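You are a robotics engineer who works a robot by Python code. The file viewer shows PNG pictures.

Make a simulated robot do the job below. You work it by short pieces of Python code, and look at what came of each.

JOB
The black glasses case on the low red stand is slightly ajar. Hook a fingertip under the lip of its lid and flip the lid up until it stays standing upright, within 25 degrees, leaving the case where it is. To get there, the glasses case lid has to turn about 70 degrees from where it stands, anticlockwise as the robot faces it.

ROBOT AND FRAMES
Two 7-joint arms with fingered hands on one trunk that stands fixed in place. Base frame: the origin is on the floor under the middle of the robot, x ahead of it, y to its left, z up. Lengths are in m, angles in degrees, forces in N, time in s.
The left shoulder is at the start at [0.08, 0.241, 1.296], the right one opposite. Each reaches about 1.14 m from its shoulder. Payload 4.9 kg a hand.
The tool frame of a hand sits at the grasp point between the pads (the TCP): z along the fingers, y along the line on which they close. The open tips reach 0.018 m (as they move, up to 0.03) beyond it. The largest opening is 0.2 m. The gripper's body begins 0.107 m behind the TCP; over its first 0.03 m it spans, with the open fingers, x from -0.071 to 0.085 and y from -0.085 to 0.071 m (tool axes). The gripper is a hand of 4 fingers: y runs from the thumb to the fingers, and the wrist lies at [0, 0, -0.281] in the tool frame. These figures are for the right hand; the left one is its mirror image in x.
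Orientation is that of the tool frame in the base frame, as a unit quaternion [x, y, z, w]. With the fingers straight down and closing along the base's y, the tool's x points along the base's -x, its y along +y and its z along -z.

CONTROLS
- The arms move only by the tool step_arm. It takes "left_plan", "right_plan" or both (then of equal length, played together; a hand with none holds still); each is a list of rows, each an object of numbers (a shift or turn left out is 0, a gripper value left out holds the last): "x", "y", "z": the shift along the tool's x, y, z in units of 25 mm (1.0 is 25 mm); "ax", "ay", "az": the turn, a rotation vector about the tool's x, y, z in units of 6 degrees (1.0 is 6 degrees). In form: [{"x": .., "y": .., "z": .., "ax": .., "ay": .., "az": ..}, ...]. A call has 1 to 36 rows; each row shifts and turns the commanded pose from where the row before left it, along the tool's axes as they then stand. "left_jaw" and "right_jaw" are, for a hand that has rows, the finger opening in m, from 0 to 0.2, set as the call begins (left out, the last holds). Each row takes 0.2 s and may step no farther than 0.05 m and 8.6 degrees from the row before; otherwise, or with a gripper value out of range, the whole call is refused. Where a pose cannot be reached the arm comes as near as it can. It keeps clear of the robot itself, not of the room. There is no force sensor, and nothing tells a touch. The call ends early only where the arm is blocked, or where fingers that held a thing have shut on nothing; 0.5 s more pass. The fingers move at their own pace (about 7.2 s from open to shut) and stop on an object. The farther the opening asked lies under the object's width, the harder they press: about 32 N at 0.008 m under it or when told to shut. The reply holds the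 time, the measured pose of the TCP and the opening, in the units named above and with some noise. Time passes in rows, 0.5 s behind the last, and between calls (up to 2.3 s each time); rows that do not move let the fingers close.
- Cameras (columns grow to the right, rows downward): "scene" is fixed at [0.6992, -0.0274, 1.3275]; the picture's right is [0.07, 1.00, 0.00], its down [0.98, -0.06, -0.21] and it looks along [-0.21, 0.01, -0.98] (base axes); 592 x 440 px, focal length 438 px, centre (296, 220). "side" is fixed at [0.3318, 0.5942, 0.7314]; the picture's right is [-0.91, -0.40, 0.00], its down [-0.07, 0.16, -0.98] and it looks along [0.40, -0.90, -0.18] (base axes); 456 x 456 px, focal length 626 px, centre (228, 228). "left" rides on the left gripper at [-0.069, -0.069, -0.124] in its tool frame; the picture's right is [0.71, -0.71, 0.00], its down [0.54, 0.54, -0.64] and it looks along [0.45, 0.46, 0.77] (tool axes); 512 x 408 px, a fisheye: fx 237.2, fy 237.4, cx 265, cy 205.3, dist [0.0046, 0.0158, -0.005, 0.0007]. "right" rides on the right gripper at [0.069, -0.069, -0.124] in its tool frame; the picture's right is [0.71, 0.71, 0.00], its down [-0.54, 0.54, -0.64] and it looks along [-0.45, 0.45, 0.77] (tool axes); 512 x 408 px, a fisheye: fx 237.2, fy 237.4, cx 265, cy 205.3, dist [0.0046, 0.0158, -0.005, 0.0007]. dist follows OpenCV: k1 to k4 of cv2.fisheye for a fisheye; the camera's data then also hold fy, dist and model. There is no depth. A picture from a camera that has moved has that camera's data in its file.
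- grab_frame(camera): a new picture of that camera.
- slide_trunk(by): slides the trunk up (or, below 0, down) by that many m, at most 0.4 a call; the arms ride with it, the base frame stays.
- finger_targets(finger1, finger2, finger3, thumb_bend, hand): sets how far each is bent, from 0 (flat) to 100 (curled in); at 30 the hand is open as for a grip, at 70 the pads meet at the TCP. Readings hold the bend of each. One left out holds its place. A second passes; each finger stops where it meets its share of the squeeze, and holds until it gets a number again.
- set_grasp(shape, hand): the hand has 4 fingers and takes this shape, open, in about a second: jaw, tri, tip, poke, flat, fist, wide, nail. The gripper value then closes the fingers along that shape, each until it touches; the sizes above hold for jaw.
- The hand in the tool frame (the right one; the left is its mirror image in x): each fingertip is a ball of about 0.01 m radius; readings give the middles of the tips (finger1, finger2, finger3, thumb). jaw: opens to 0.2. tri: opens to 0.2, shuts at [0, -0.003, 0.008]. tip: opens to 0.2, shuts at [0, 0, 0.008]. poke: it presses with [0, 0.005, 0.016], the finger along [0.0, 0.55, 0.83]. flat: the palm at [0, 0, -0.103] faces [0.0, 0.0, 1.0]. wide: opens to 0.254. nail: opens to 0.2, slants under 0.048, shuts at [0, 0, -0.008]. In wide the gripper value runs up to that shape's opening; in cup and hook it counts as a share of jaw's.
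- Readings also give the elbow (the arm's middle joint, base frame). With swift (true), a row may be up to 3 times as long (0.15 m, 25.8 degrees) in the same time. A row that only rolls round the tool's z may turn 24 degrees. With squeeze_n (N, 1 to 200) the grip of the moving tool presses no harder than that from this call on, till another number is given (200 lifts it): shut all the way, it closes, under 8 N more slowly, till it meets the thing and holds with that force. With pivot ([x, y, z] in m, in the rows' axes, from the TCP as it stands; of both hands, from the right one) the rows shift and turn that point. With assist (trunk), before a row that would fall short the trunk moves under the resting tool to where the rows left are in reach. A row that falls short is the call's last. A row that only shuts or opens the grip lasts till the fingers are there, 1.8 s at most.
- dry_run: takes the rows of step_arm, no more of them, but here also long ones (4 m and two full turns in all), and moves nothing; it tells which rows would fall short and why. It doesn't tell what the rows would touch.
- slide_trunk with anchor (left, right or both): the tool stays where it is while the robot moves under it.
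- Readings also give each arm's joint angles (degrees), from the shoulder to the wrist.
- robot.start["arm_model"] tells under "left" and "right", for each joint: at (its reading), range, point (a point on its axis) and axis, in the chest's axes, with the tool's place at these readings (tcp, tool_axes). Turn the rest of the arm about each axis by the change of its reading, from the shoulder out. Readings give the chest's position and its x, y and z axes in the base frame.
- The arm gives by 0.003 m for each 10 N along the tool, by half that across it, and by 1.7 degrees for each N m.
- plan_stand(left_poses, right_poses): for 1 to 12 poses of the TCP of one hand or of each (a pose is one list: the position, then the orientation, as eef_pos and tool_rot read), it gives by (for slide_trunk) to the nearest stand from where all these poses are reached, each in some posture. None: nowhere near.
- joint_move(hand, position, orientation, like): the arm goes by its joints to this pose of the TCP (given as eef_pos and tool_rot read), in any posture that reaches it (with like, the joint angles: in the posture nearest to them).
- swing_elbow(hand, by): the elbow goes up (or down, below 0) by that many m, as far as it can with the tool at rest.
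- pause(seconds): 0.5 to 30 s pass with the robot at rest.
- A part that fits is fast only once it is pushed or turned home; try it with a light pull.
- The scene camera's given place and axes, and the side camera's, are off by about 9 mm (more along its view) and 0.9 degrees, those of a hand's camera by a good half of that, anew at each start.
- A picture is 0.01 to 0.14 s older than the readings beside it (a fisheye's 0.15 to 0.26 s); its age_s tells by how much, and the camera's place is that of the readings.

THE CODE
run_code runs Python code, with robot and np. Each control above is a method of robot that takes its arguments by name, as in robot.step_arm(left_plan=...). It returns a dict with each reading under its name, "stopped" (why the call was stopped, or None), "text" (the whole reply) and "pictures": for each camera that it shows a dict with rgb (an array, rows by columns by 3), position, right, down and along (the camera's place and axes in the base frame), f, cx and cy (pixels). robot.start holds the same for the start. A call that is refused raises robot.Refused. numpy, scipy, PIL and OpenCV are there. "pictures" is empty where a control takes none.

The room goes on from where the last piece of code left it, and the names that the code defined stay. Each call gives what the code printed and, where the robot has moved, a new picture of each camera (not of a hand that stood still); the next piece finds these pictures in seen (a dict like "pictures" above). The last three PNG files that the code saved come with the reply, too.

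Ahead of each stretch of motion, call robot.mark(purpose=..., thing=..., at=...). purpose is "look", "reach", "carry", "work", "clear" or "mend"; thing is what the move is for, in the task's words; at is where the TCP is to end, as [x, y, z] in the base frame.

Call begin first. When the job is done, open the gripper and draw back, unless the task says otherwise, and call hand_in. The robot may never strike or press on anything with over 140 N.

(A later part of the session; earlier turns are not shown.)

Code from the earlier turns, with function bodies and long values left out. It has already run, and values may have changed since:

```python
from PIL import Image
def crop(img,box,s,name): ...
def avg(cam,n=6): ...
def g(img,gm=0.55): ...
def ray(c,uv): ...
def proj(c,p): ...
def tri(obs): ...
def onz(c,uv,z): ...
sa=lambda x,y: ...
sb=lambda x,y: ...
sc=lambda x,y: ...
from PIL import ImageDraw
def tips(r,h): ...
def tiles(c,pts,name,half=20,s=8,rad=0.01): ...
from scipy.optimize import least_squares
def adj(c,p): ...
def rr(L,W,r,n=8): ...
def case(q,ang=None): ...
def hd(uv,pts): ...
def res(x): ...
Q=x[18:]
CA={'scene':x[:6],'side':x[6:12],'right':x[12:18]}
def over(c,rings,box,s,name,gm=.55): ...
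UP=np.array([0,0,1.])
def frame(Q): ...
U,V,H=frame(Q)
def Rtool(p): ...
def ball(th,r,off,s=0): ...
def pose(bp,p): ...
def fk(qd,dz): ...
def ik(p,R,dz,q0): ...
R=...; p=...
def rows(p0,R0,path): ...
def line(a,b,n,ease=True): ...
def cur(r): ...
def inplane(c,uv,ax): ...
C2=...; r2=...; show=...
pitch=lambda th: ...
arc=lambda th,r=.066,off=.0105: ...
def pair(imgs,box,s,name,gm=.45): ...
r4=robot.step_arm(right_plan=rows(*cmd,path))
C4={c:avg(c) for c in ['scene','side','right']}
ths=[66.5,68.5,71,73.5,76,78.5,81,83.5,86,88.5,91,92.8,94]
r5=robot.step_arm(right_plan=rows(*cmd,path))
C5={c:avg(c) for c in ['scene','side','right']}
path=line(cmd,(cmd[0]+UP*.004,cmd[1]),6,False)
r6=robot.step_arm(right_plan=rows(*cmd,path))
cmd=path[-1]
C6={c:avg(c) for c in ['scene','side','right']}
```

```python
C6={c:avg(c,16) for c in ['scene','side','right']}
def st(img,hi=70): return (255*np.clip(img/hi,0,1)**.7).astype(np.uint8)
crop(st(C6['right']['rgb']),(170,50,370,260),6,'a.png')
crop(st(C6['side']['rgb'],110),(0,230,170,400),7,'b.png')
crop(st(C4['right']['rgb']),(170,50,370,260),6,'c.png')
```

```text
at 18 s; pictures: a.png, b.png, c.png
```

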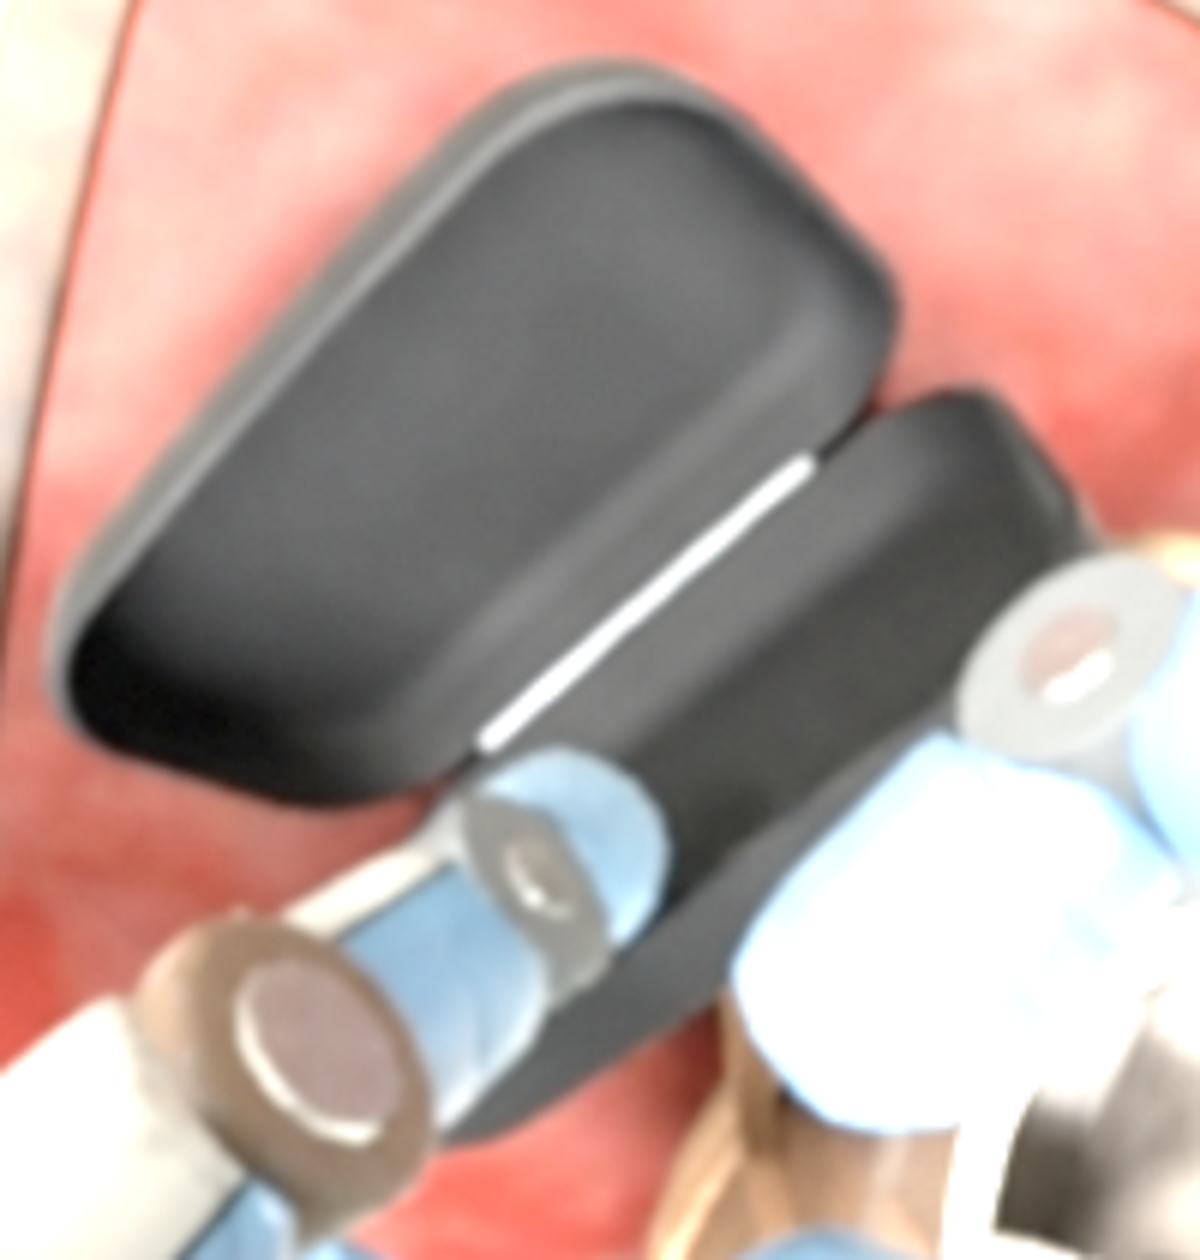

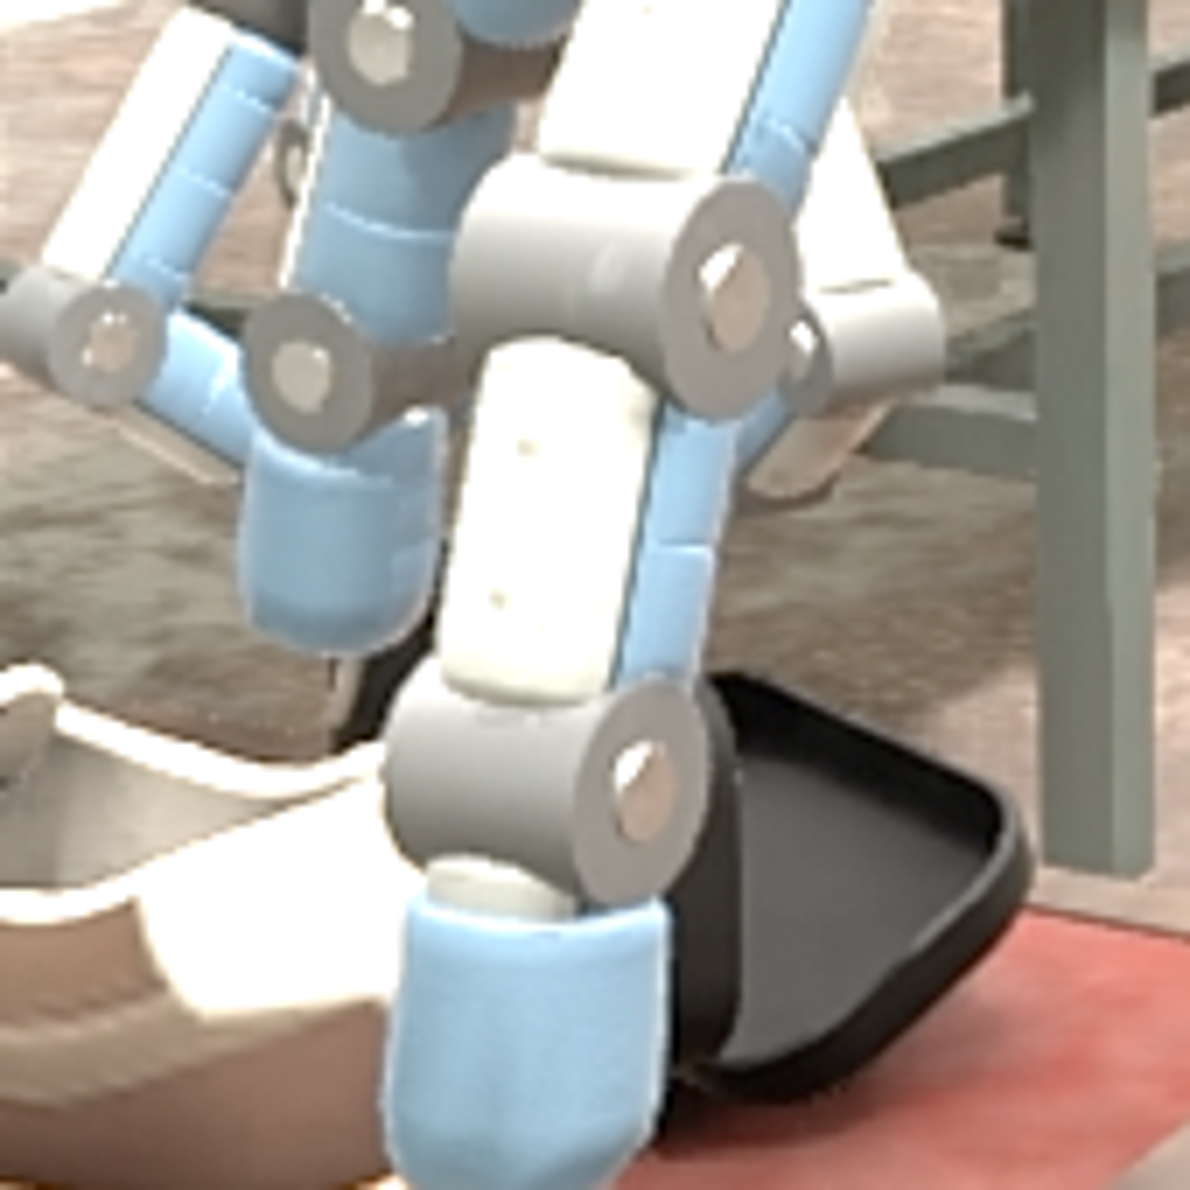

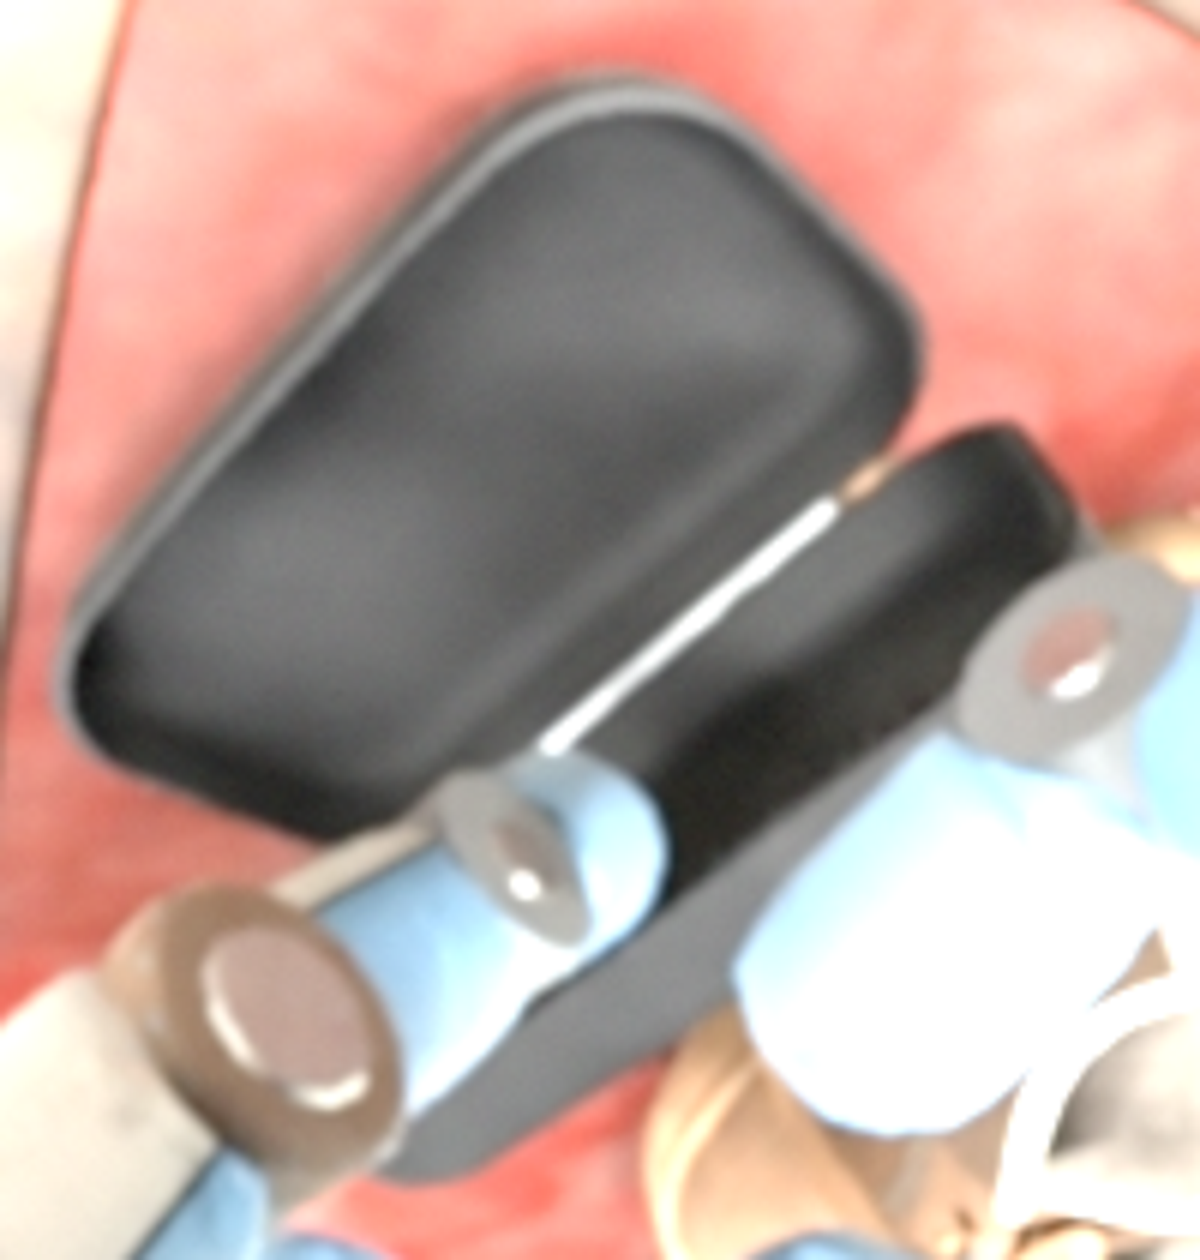

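```python
def rims(h,yaw,beta,th,L,W,r,e):
    u=np.array([np.cos(yaw),np.sin(yaw),0]); v=np.cross(UP,u); o=rr(L,W,r,12); d=W/2-o[:,1]+e
    f=lambda a:h+np.outer(o[:,0],u)+np.outer(d,-v*np.cos(a)+UP*np.sin(a))
    return f(beta),f(th),u
hp=lambda L:[(170+x/6-.5,50+y/6-.5) for x,y in L]
sp=lambda L:[(x/7-.5,230+y/7-.5) for x,y in L]
sp2=lambda L:[(50+x/7-.5,280+y/7-.5) for x,y in L]
D=[dict(C=C6,hb=hp([(620,78),(500,125),(370,258),(230,420),(100,575),(50,670),(100,745),(220,788),(330,808),(420,790),(740,115),(820,200),(900,300),(880,380)]),
        hl=hp([(890,408),(960,388),(1030,450),(1070,505),(940,705),(810,795),(690,885)]),hh=hp([(483,745),(812,460)]),
        sb=sp([(730,670),(850,720),(980,778),(1018,830),(990,885),(900,972),(830,1040),(760,1068)]),sl=sp([(720,695),(738,770),(742,880),(742,980),(725,1045)])),
   dict(C=C4,hb=hp([(620,82),(500,130),(370,260),(230,420),(110,570),(55,680),(110,765),(220,805),(310,838),(750,125),(830,205),(925,340),(900,425)]),
        hl=hp([(930,447),(1000,422),(1050,470),(1085,525),(940,705),(810,790),(690,880)]),hh=hp([(543,750),(835,505)]),
        sb=sp2([(540,475),(620,513),(700,555),(730,590),(690,630),(600,668),(500,697),(440,700)]),sl=sp2([(400,225),(480,262),(540,305),(551,360),(530,450),(500,540),(465,630)]))]
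def res2(x):
    L,W,r,e,hl=x[:5]; out=[(L-.126)/.002,(e-.001)/.001]
    for k,d in enumerate(D):
        y=x[5+12*k:17+12*k]; b,l,u=rims(y[:3],*y[3:6],L,W,r,e)
        ch=adj(d['C']['right'],y[6:]); cs_=adj(d['C']['side'],CA['side'])
        out+=list(y[6:]/np.array([.003]*3+[.008]*3))
        out+=list(hd(proj(ch,b),d['hb']))+list(hd(proj(ch,l),d['hl']))+list((proj(ch,np.array([y[:3]+u*hl,y[:3]-u*hl]))-d['hh']).ravel())
        out+=list(hd(proj(cs_,b),d['sb'])/.6)+list(hd(proj(cs_,l),d['sl'])/.6)
    return np.array(out)
x0=np.r_[.125,.075,.023,.001,.04,H,Q[3],.35,1.6,np.zeros(6),H,Q[3],.05,1.1,np.zeros(6)]
s2=least_squares(res2,x0,x_scale=.01); X=s2.x; print(s2.cost,X[:5])
for k in range(2):
    y=X[5+12*k:17+12*k]; print(y[:3],(y[:3]-H)@np.c_[U,V,UP],np.degrees(y[3:6]),y[6:])
y=X[5:17]; b,l,u=rims(y[:3],*y[3:6],*X[:4])
over(adj(C6['right'],y[6:]),[(b,'lime'),(l,'yellow')],(170,50,370,260),5,'a.png'); over(adj(C6['side'],CA['side']),[(b,'lime'),(l,'yellow')],(30,280,170,400),7,'b.png')
print((tips(r6,'right')-y[:3])@np.c_[U,V,UP],(tips(r4,'right')[3]-X[17:20])@np.c_[U,V,UP])
```

```text
51.97872646789735 [0.1256 0.0765 0.0236 0.0017 0.0333]
[ 0.8053 -0.0214  0.4133] [-0.0046  0.0094 -0.003 ] [-23.9485  27.5474  88.1974] [ 0.0036  0.0042 -0.0053  0.0048 -0.0048  0.0074]
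[ 0.8054 -0.0308  0.4149] [-0.0006  0.0008 -0.0013] [-23.0234   3.2176  64.1559] [ 0.0077  0.0037 -0.0051 -0.0021 -0.0123  0.0034]
[[-0.0281 -0.0142  0.1183]
 [ 0.0056  0.0199  0.1177]
 [ 0.0402 -0.0158  0.1186]
 [ 0.0058 -0.0151  0.071 ]] [ 0.0006 -0.0368  0.0565]
at 18 s; pictures: a.png, b.png
```

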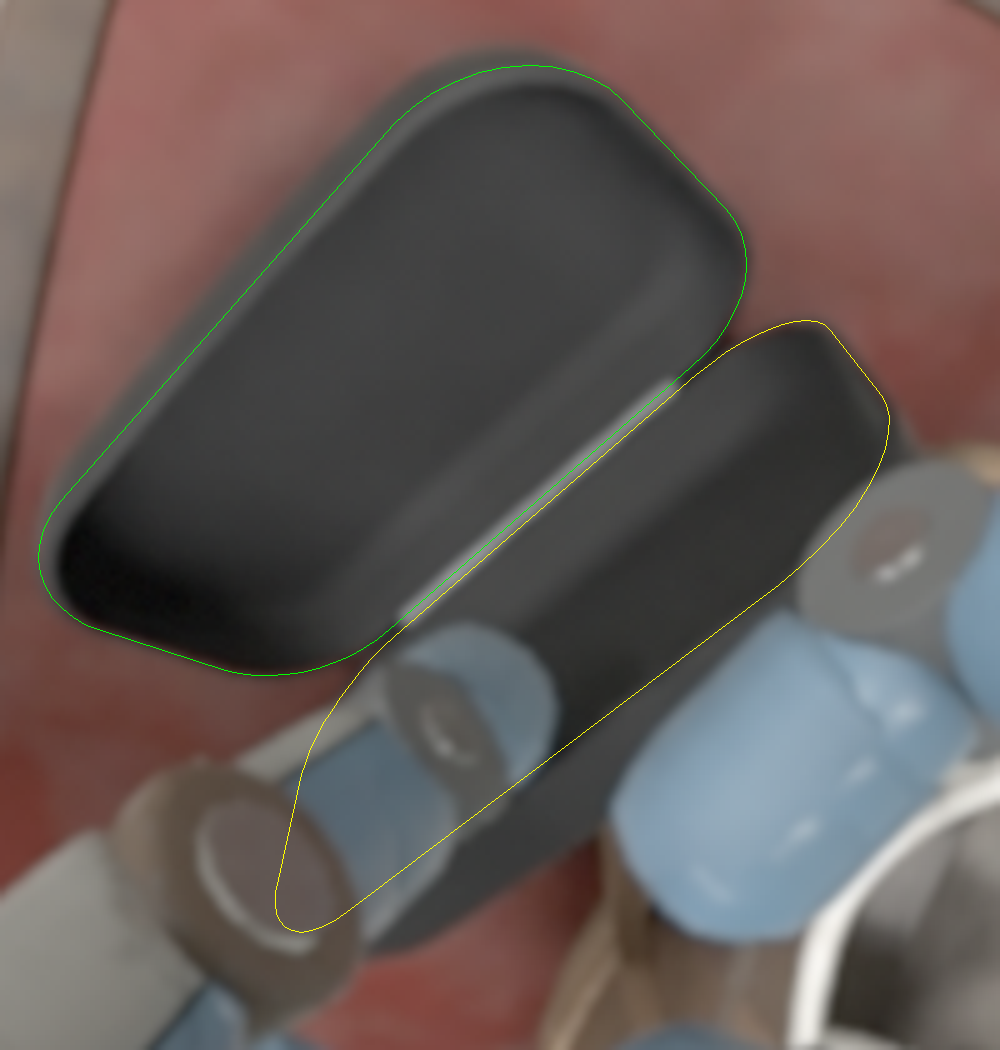

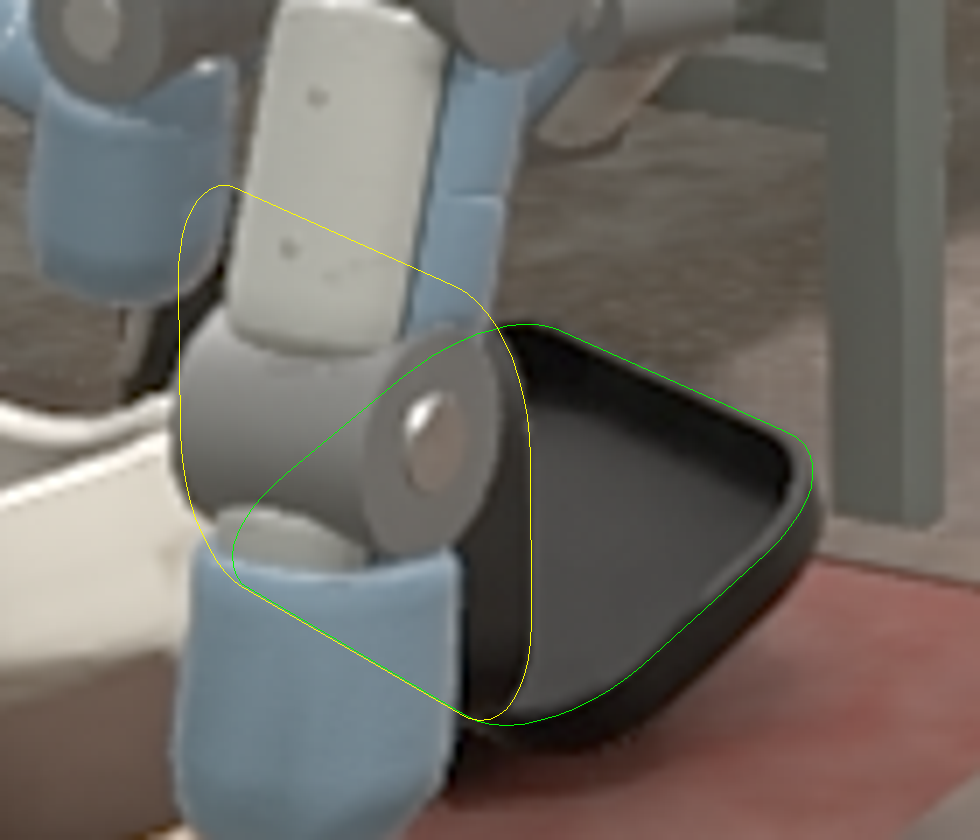

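```python
p0,R0=cur(r2); cd=adj(C2['side'],CA['side'])
print('f2 dist',inplane(cd,sp2([(705,70)])[0],(0,.012)),'f2 knuckle',inplane(cd,(141,258),(0,.014)),'thumb dist',inplane(cd,sp2([(865,355)])[0],(0,.012)),'thumb ball',inplane(cd,sp2([(733,398)])[0],(0,0)))
p0,R0=cur(r6); print('f2 knuckle',inplane(cd,sp([(108,342)])[0],(0,.014)))
import matplotlib; matplotlib.use('Agg'); import matplotlib.pyplot as plt
H2=H-UP*.001
def bp(v,z): return H2+V*v+UP*z
keys=[(ball(94,.0675,.0105),91.3),(ball(85,.0685,.0105),84),(ball(75,.0695,.0105),76),(ball(65,.0705,.0105),68),(ball(57,.071,.0105),61),(bp(-.063,.040),52),(bp(-.070,.024),47.5),(bp(-.070,.0115),47)]
from scipy.interpolate import PchipInterpolator
tk=[0,4,7.5,11,13.5,16.5,19,23]
fI=PchipInterpolator(tk,np.array([np.r_[a,b] for a,b in keys]))
back=[pose(q[:3],q[3]) for q in fI(np.arange(1,24))]
to2=lambda p:(p-H2)@np.c_[V,UP]
fig,ax=plt.subplots(figsize=(9,9))
def lidpoly(th):
    t=np.radians(th); a=np.array([-np.cos(t),np.sin(t)]); n=np.array([np.sin(t),np.cos(t)])
    return np.array([a*r+n*h for r,h in [(0,0),(.078,0),(.076,.012),(.068,.019),(.01,.019),(.002,.012),(0,0)]])
ax.plot(*lidpoly(61).T,'k'); ax.plot(*lidpoly(92).T,'k:'); ax.plot([0,-.004,-.074,-.078],[0,-.015,-.015,0],'k')
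for i,(p,R) in enumerate(back):
    if i<10: continue
    for pt,rad,col in [([0,0,.009],.011,'r'),([0,.034,-.038],.011,'b'),([0,.058,-.031],.012,'g'),([0,.089,-.056],.014,'c'),([0,-.014,-.012],.012,'m')]:
        ax.add_patch(plt.Circle(to2(p+R.apply(pt)),rad,fill=False,color=col))
p,R=back[-1]
for yy in [.04,.06,.085]: ax.add_patch(plt.Circle(to2(p+R.apply([0,yy,.008])),.0105,color='orange',alpha=.5))
ax.set_aspect('equal'); ax.set_xlim(-.13,.05); ax.set_ylim(-.02,.16); ax.grid(); fig.savefig('a.png')
print(robot.dry_run(right_plan=rows(*cmd,back))['text'])
```

```text
f2 dist [ 0.012   0.0642 -0.0289] f2 knuckle [ 0.014   0.108  -0.0483] thumb dist [ 0.012  -0.0089 -0.0129] thumb ball [0.     0.0021 0.009 ]
f2 knuckle [ 0.014   0.0934 -0.0591]
Traceback (most recent call last):
  File "code19", line 5, in <module>
    import matplotlib; matplotlib.use('Agg'); import matplotlib.pyplot as plt
    ^^^^^^^^^^^^^^^^^
ModuleNotFoundError: No module named 'matplotlib'
at 18 s; pictures: none, as the robot has not moved
```

```python
H2=H-UP*.001
def bp(v,z): return H2+V*v+UP*z
keys=[(ball(94,.0675,.0105),91.3),(ball(85,.0685,.0105),83),(ball(75,.0695,.0105),74),(ball(65,.0705,.0105),65),(ball(57,.071,.0105),58),(bp(-.064,.040),49.5),(bp(-.070,.024),46.3),(bp(-.070,.0115),46)]
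from scipy.interpolate import PchipInterpolator
tk=[0,4,7.5,11,13.5,16.5,19,23]
fI=PchipInterpolator(tk,np.array([np.r_[a,b] for a,b in keys]))
back=[pose(q[:3],q[3]) for q in fI(np.arange(1,24))]
to2=lambda p:(p-H2)@np.c_[V,UP]
def lidpoly(th):
    t=np.radians(th); a=np.array([-np.cos(t),np.sin(t)]); n=np.array([np.sin(t),np.cos(t)])
    return np.array([a*r+n*h for r,h in [(0,0),(.078,0),(.076,.012),(.068,.019),(.01,.019),(.002,.012),(0,0)]])
im=Image.new('RGB',(900,900),'white'); d=ImageDraw.Draw(im); px=lambda p:((p[0]+.13)*5000,(.16-p[1])*5000)
for poly in [lidpoly(61),lidpoly(92),[(0,0),(-.004,-.015),(-.074,-.015),(-.078,0)]]: d.line([px(p) for p in poly],fill='black',width=2)
def ci(p,rad,col): X_,Y_=px(to2(p)); d.ellipse((X_-rad*5000,Y_-rad*5000,X_+rad*5000,Y_+rad*5000),outline=col)
for i,(p,R) in enumerate(back):
    if i<10: continue
    for pt,rad,col in [([0,0,.009],.011,'red'),([0,.034,-.038],.011,'blue'),([0,.061,-.030],.012,'green'),([0,.091,-.056],.014,'cyan'),([0,-.014,-.012],.012,'magenta')]: ci(p+R.apply(pt),rad,col)
p,R=back[-1]
for yy in [.04,.06,.088]: ci(p+R.apply([0,yy,.008]),.0105,'orange')
im.save('a.png')
print(robot.dry_run(right_plan=rows(*cmd,back))['text'])
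```

```text
every row is in reach
right fingertips at the last pose, as now bent (base frame): [[0.733, -0.111, 0.46], [0.774, -0.103, 0.484], [0.795, -0.14, 0.461], [0.777, -0.096, 0.427]]
at 18 s; pictures: scene, side, a.png
```

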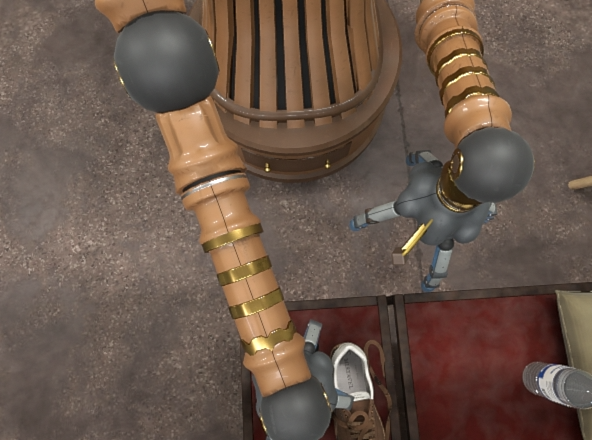

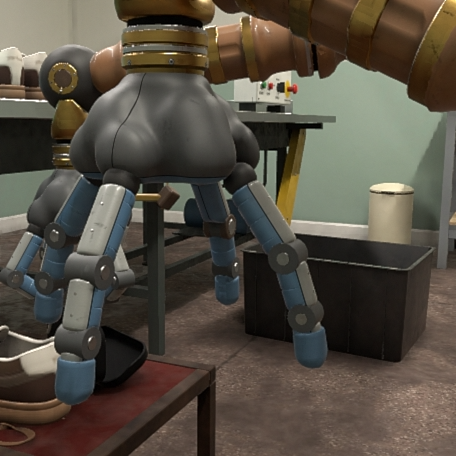

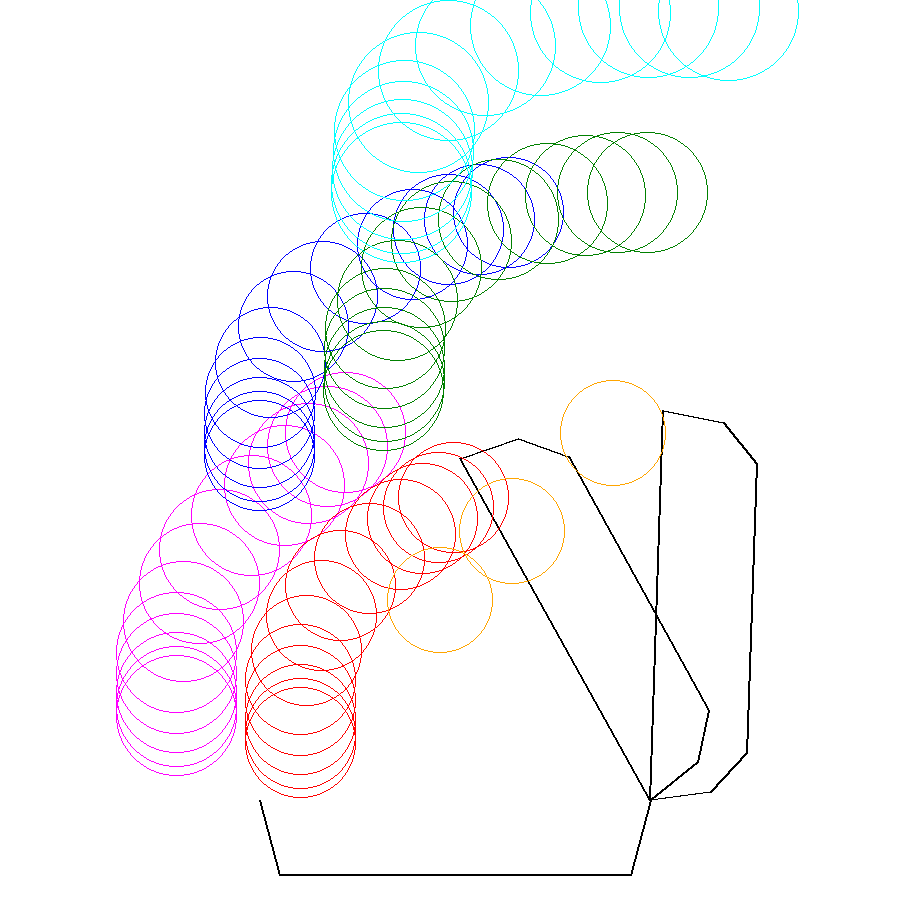

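```python
keys[-3:]=[(bp(-.064,.040),50.5),(bp(-.070,.024),47.8),(bp(-.070,.0115),47.5)]
fI=PchipInterpolator(tk,np.array([np.r_[a,b] for a,b in keys]))
back=[pose(q[:3],q[3]) for q in fI(np.arange(1,24))]
robot.mark(purpose='mend',thing='glasses case',at=[float(a) for a in back[-1][0]])
r7=robot.step_arm(right_plan=rows(*cmd,back)); cmd=back[-1]
print(r7['stopped'],r7['right_eef_pos'],cmd[0],r7['right_fingertips'],r7['right_bend'])
C7={c:avg(c) for c in ['scene','side','right']}; show(C7,r7,61,(130,60,450,340))
```

```text
None [0.7749, -0.1001, 0.4338] [ 0.7741 -0.1011  0.4334] [[0.0337, 0.0002, -0.0382], [0.0001, 0.0344, -0.0381], [-0.0346, -0.0012, -0.0387], [-0.0003, 0.0, 0.009]] [75.0, 75.0, 75.0, 79.0]
at 24 s; pictures: scene, right, side, a.png, b.png, c.png
```

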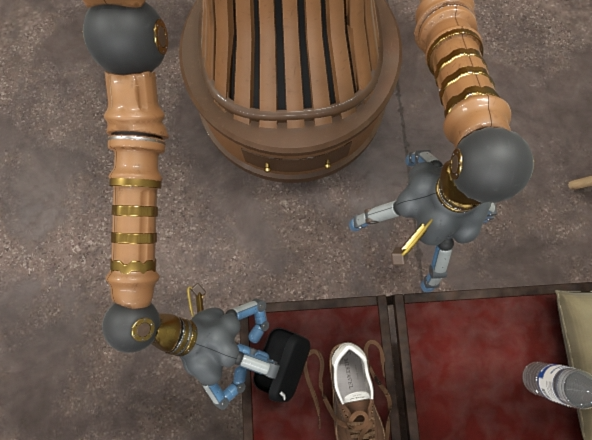

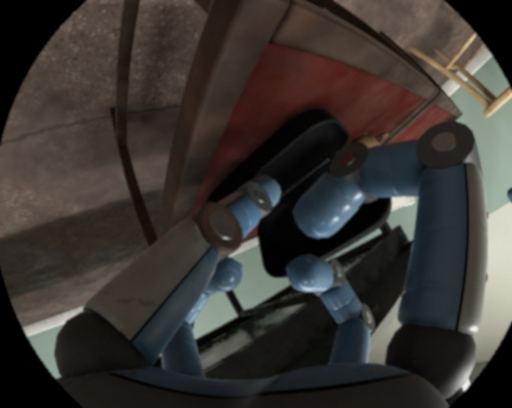

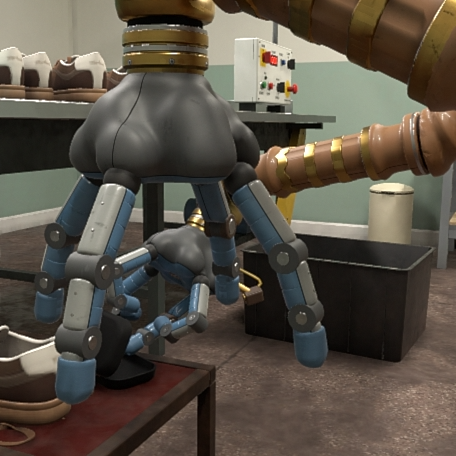

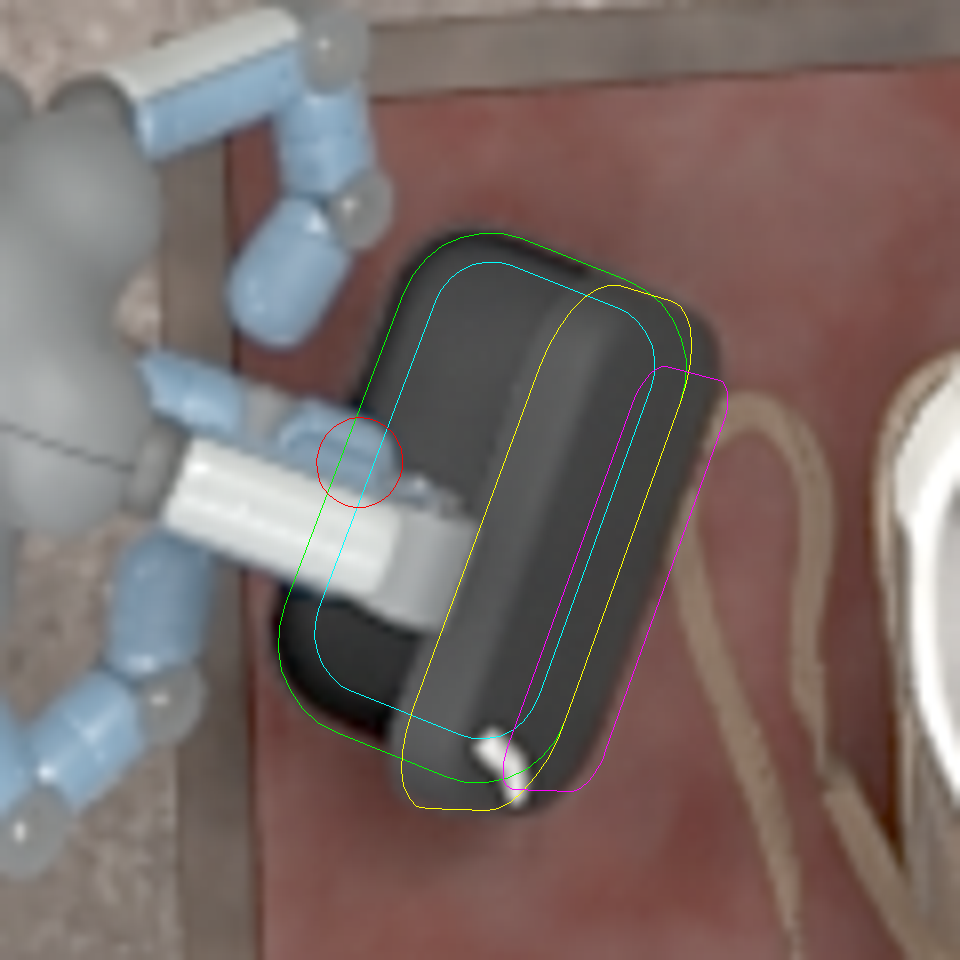

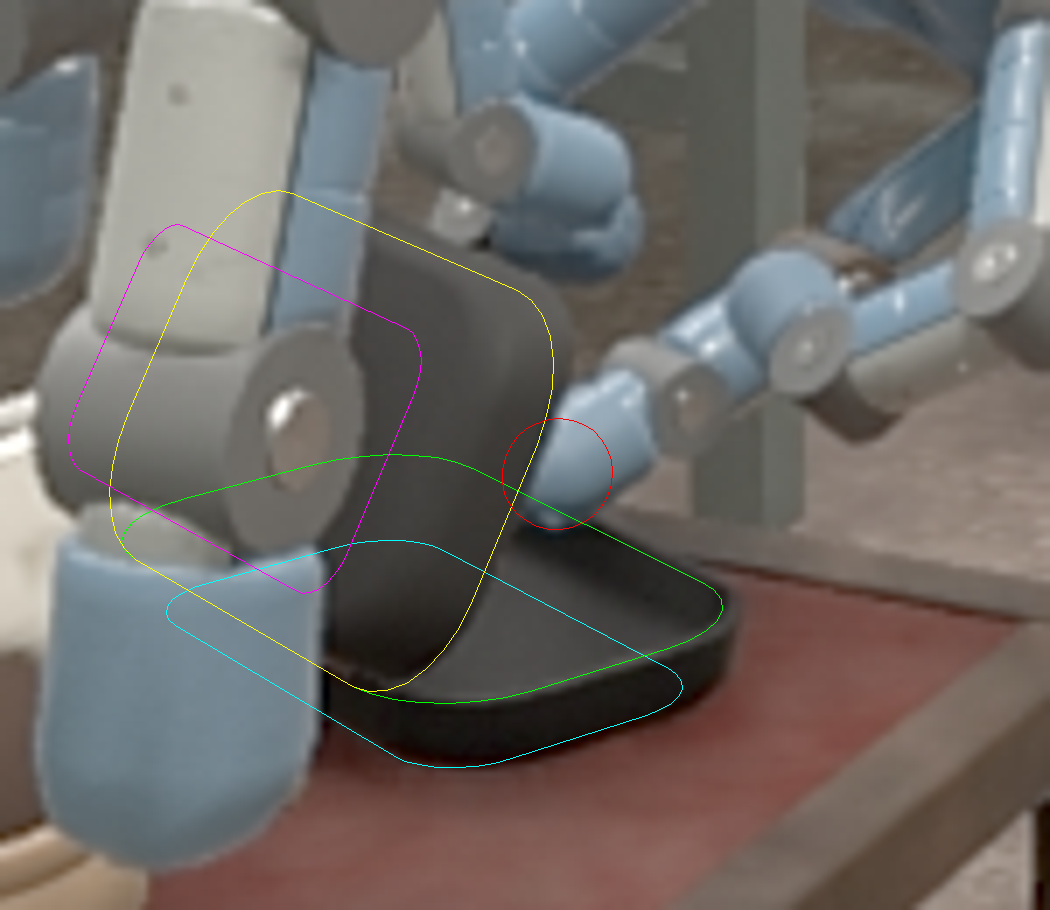

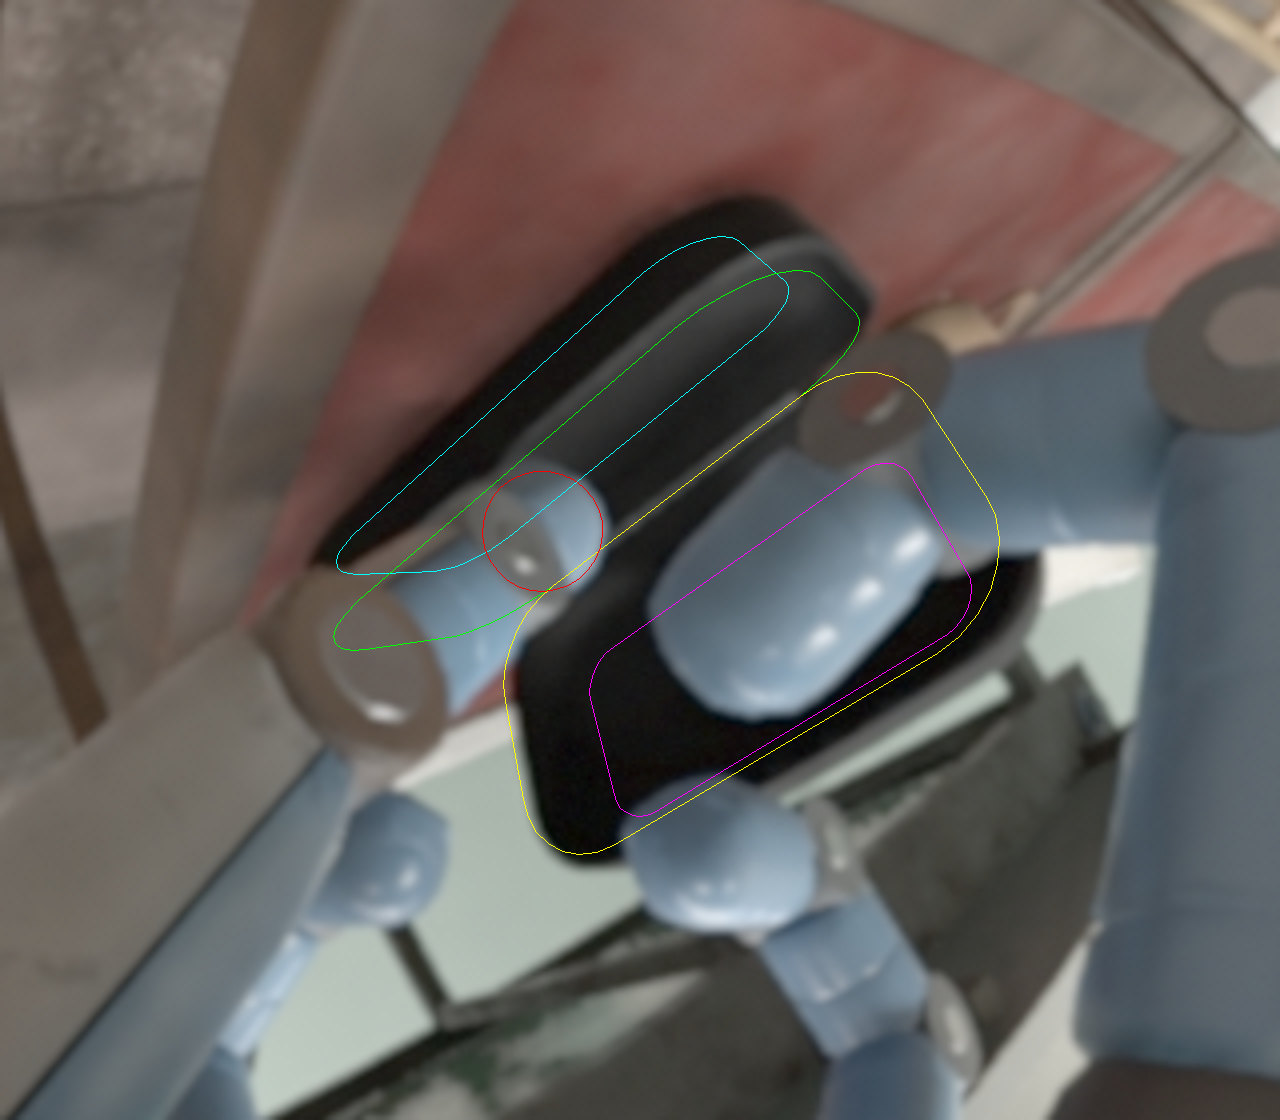

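```python
robot.mark(purpose='work',thing='glasses case lid',at=[float(a) for a in cmd[0]])
r8=robot.finger_targets(finger2=57,hand='right')
print(r8['stopped'],r8['right_eef_pos'],r8['right_fingertips'],r8['right_bend'],r8['right_shape'])
C8={c:avg(c) for c in ['scene','side','right']}; show(C8,r8,61,(130,60,450,340))
```

```text
None [0.7747, -0.1002, 0.4338] [[0.0337, 0.0002, -0.0382], [-0.0001, 0.0185, -0.0276], [-0.0346, -0.0012, -0.0387], [-0.0003, 0.0, 0.009]] [75.0, 78.0, 75.0, 79.0] fingers
at 25 s; pictures: scene, right, side, a.png, b.png, c.png
```

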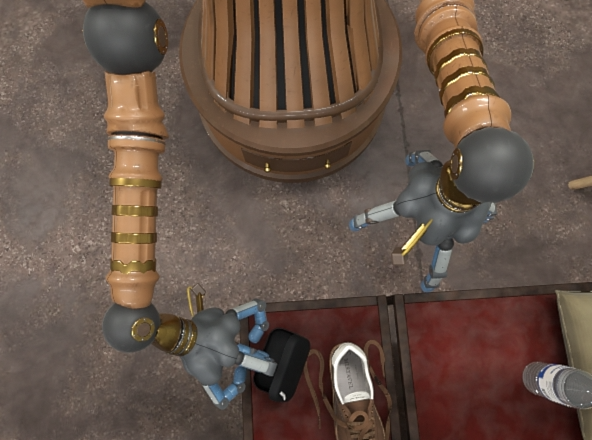

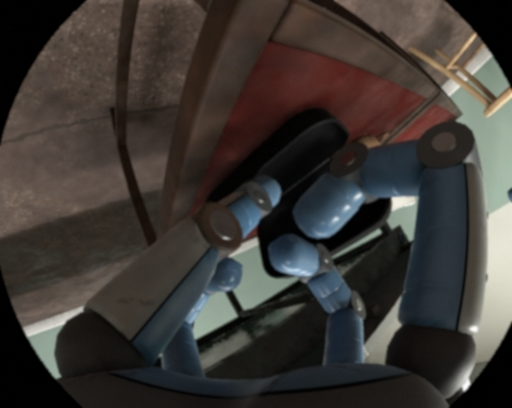

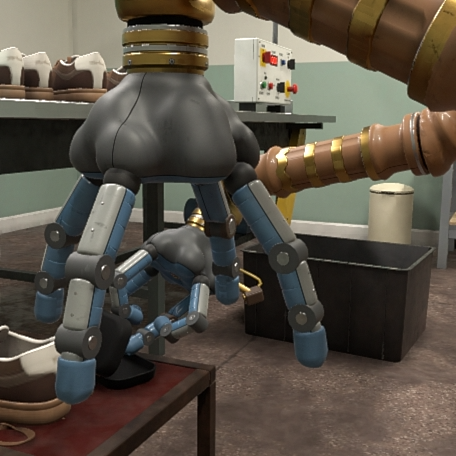

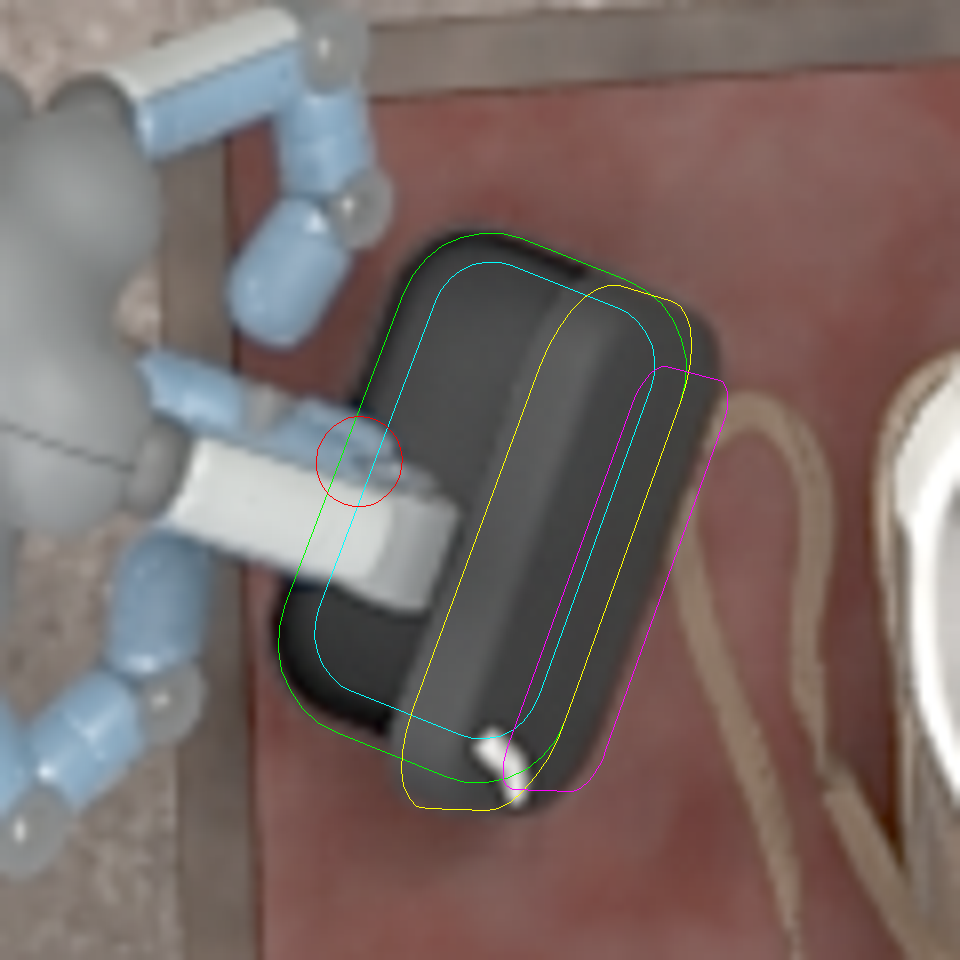

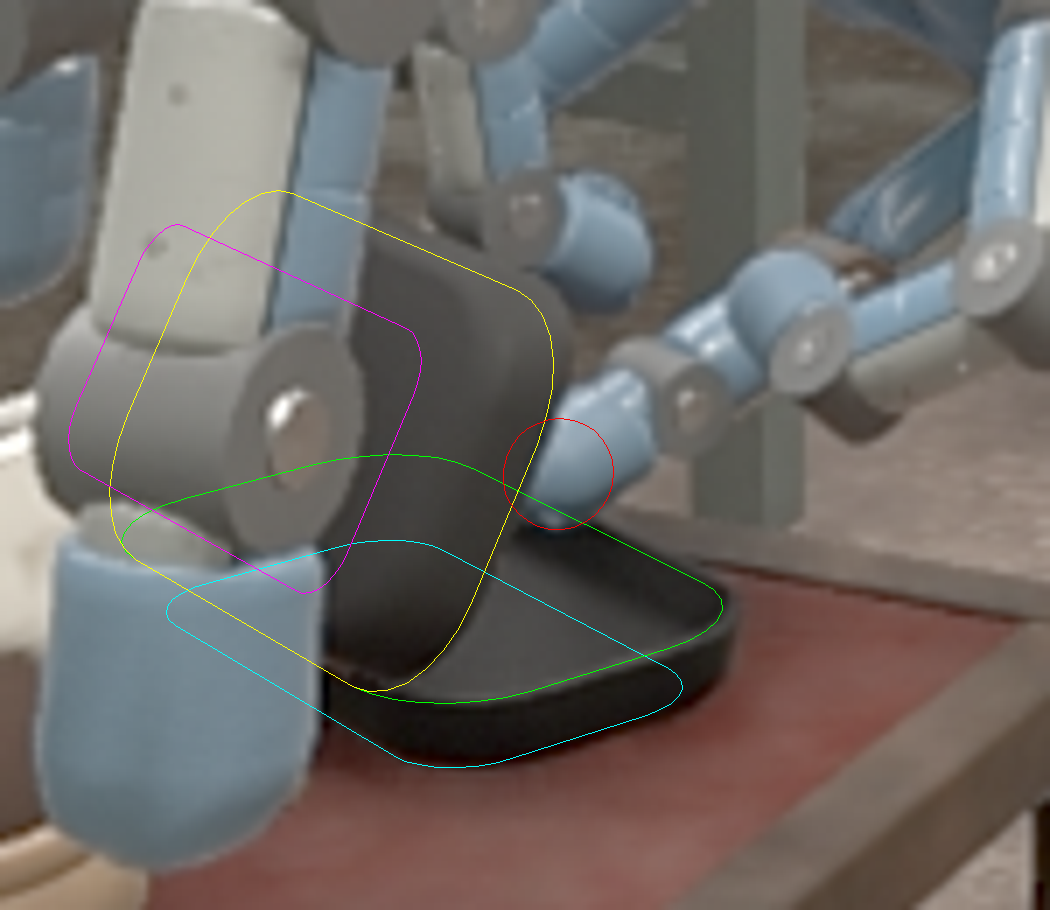

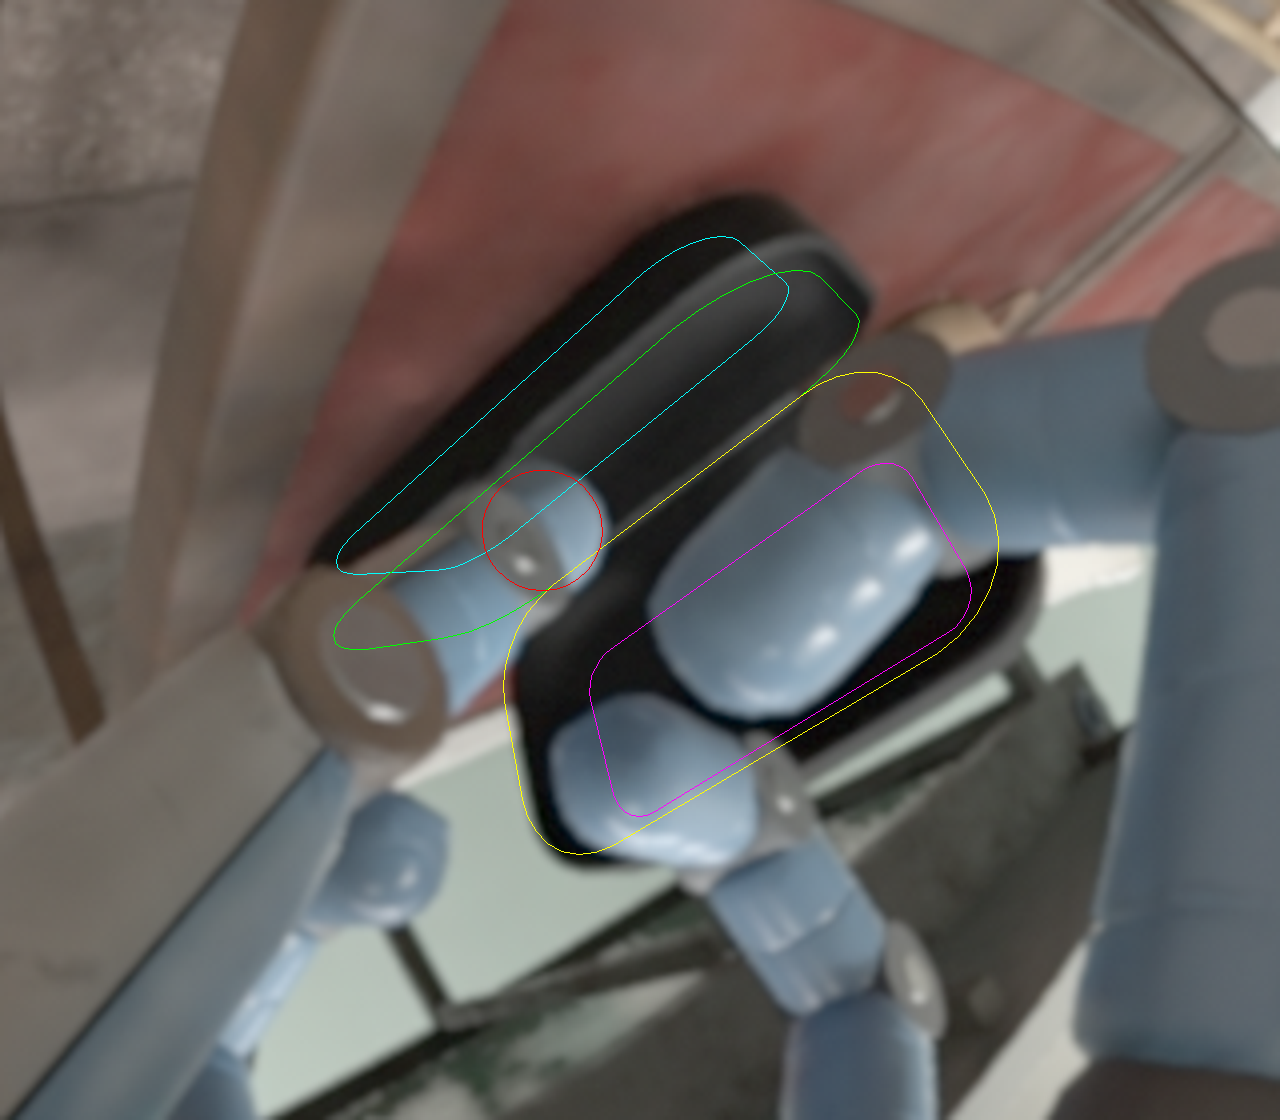

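```python
d=robot.dry_run(right_plan=[{'x':0}]); print(d['text'],tips(r8,'right'))
C9={c:avg(c) for c in ['scene','side','right']}
pair([C8['side']['rgb'],C9['side']['rgb']],(85,250,205,400),6,'a.png',.55)
pair([C8['right']['rgb'],C9['right']['rgb']],(170,90,420,390),3,'b.png',.55)
```

```text
every row is in reach
right fingertips at the last pose, as now bent (base frame): [[0.733, -0.11, 0.461], [0.773, -0.105, 0.467], [0.795, -0.139, 0.462], [0.777, -0.096, 0.428]] [[ 0.7335 -0.1099  0.4621]
 [ 0.7728 -0.1049  0.4666]
 [ 0.7952 -0.1392  0.4613]
 [ 0.7775 -0.0948  0.4272]]
at 25 s; pictures: scene, side, a.png, b.png
```

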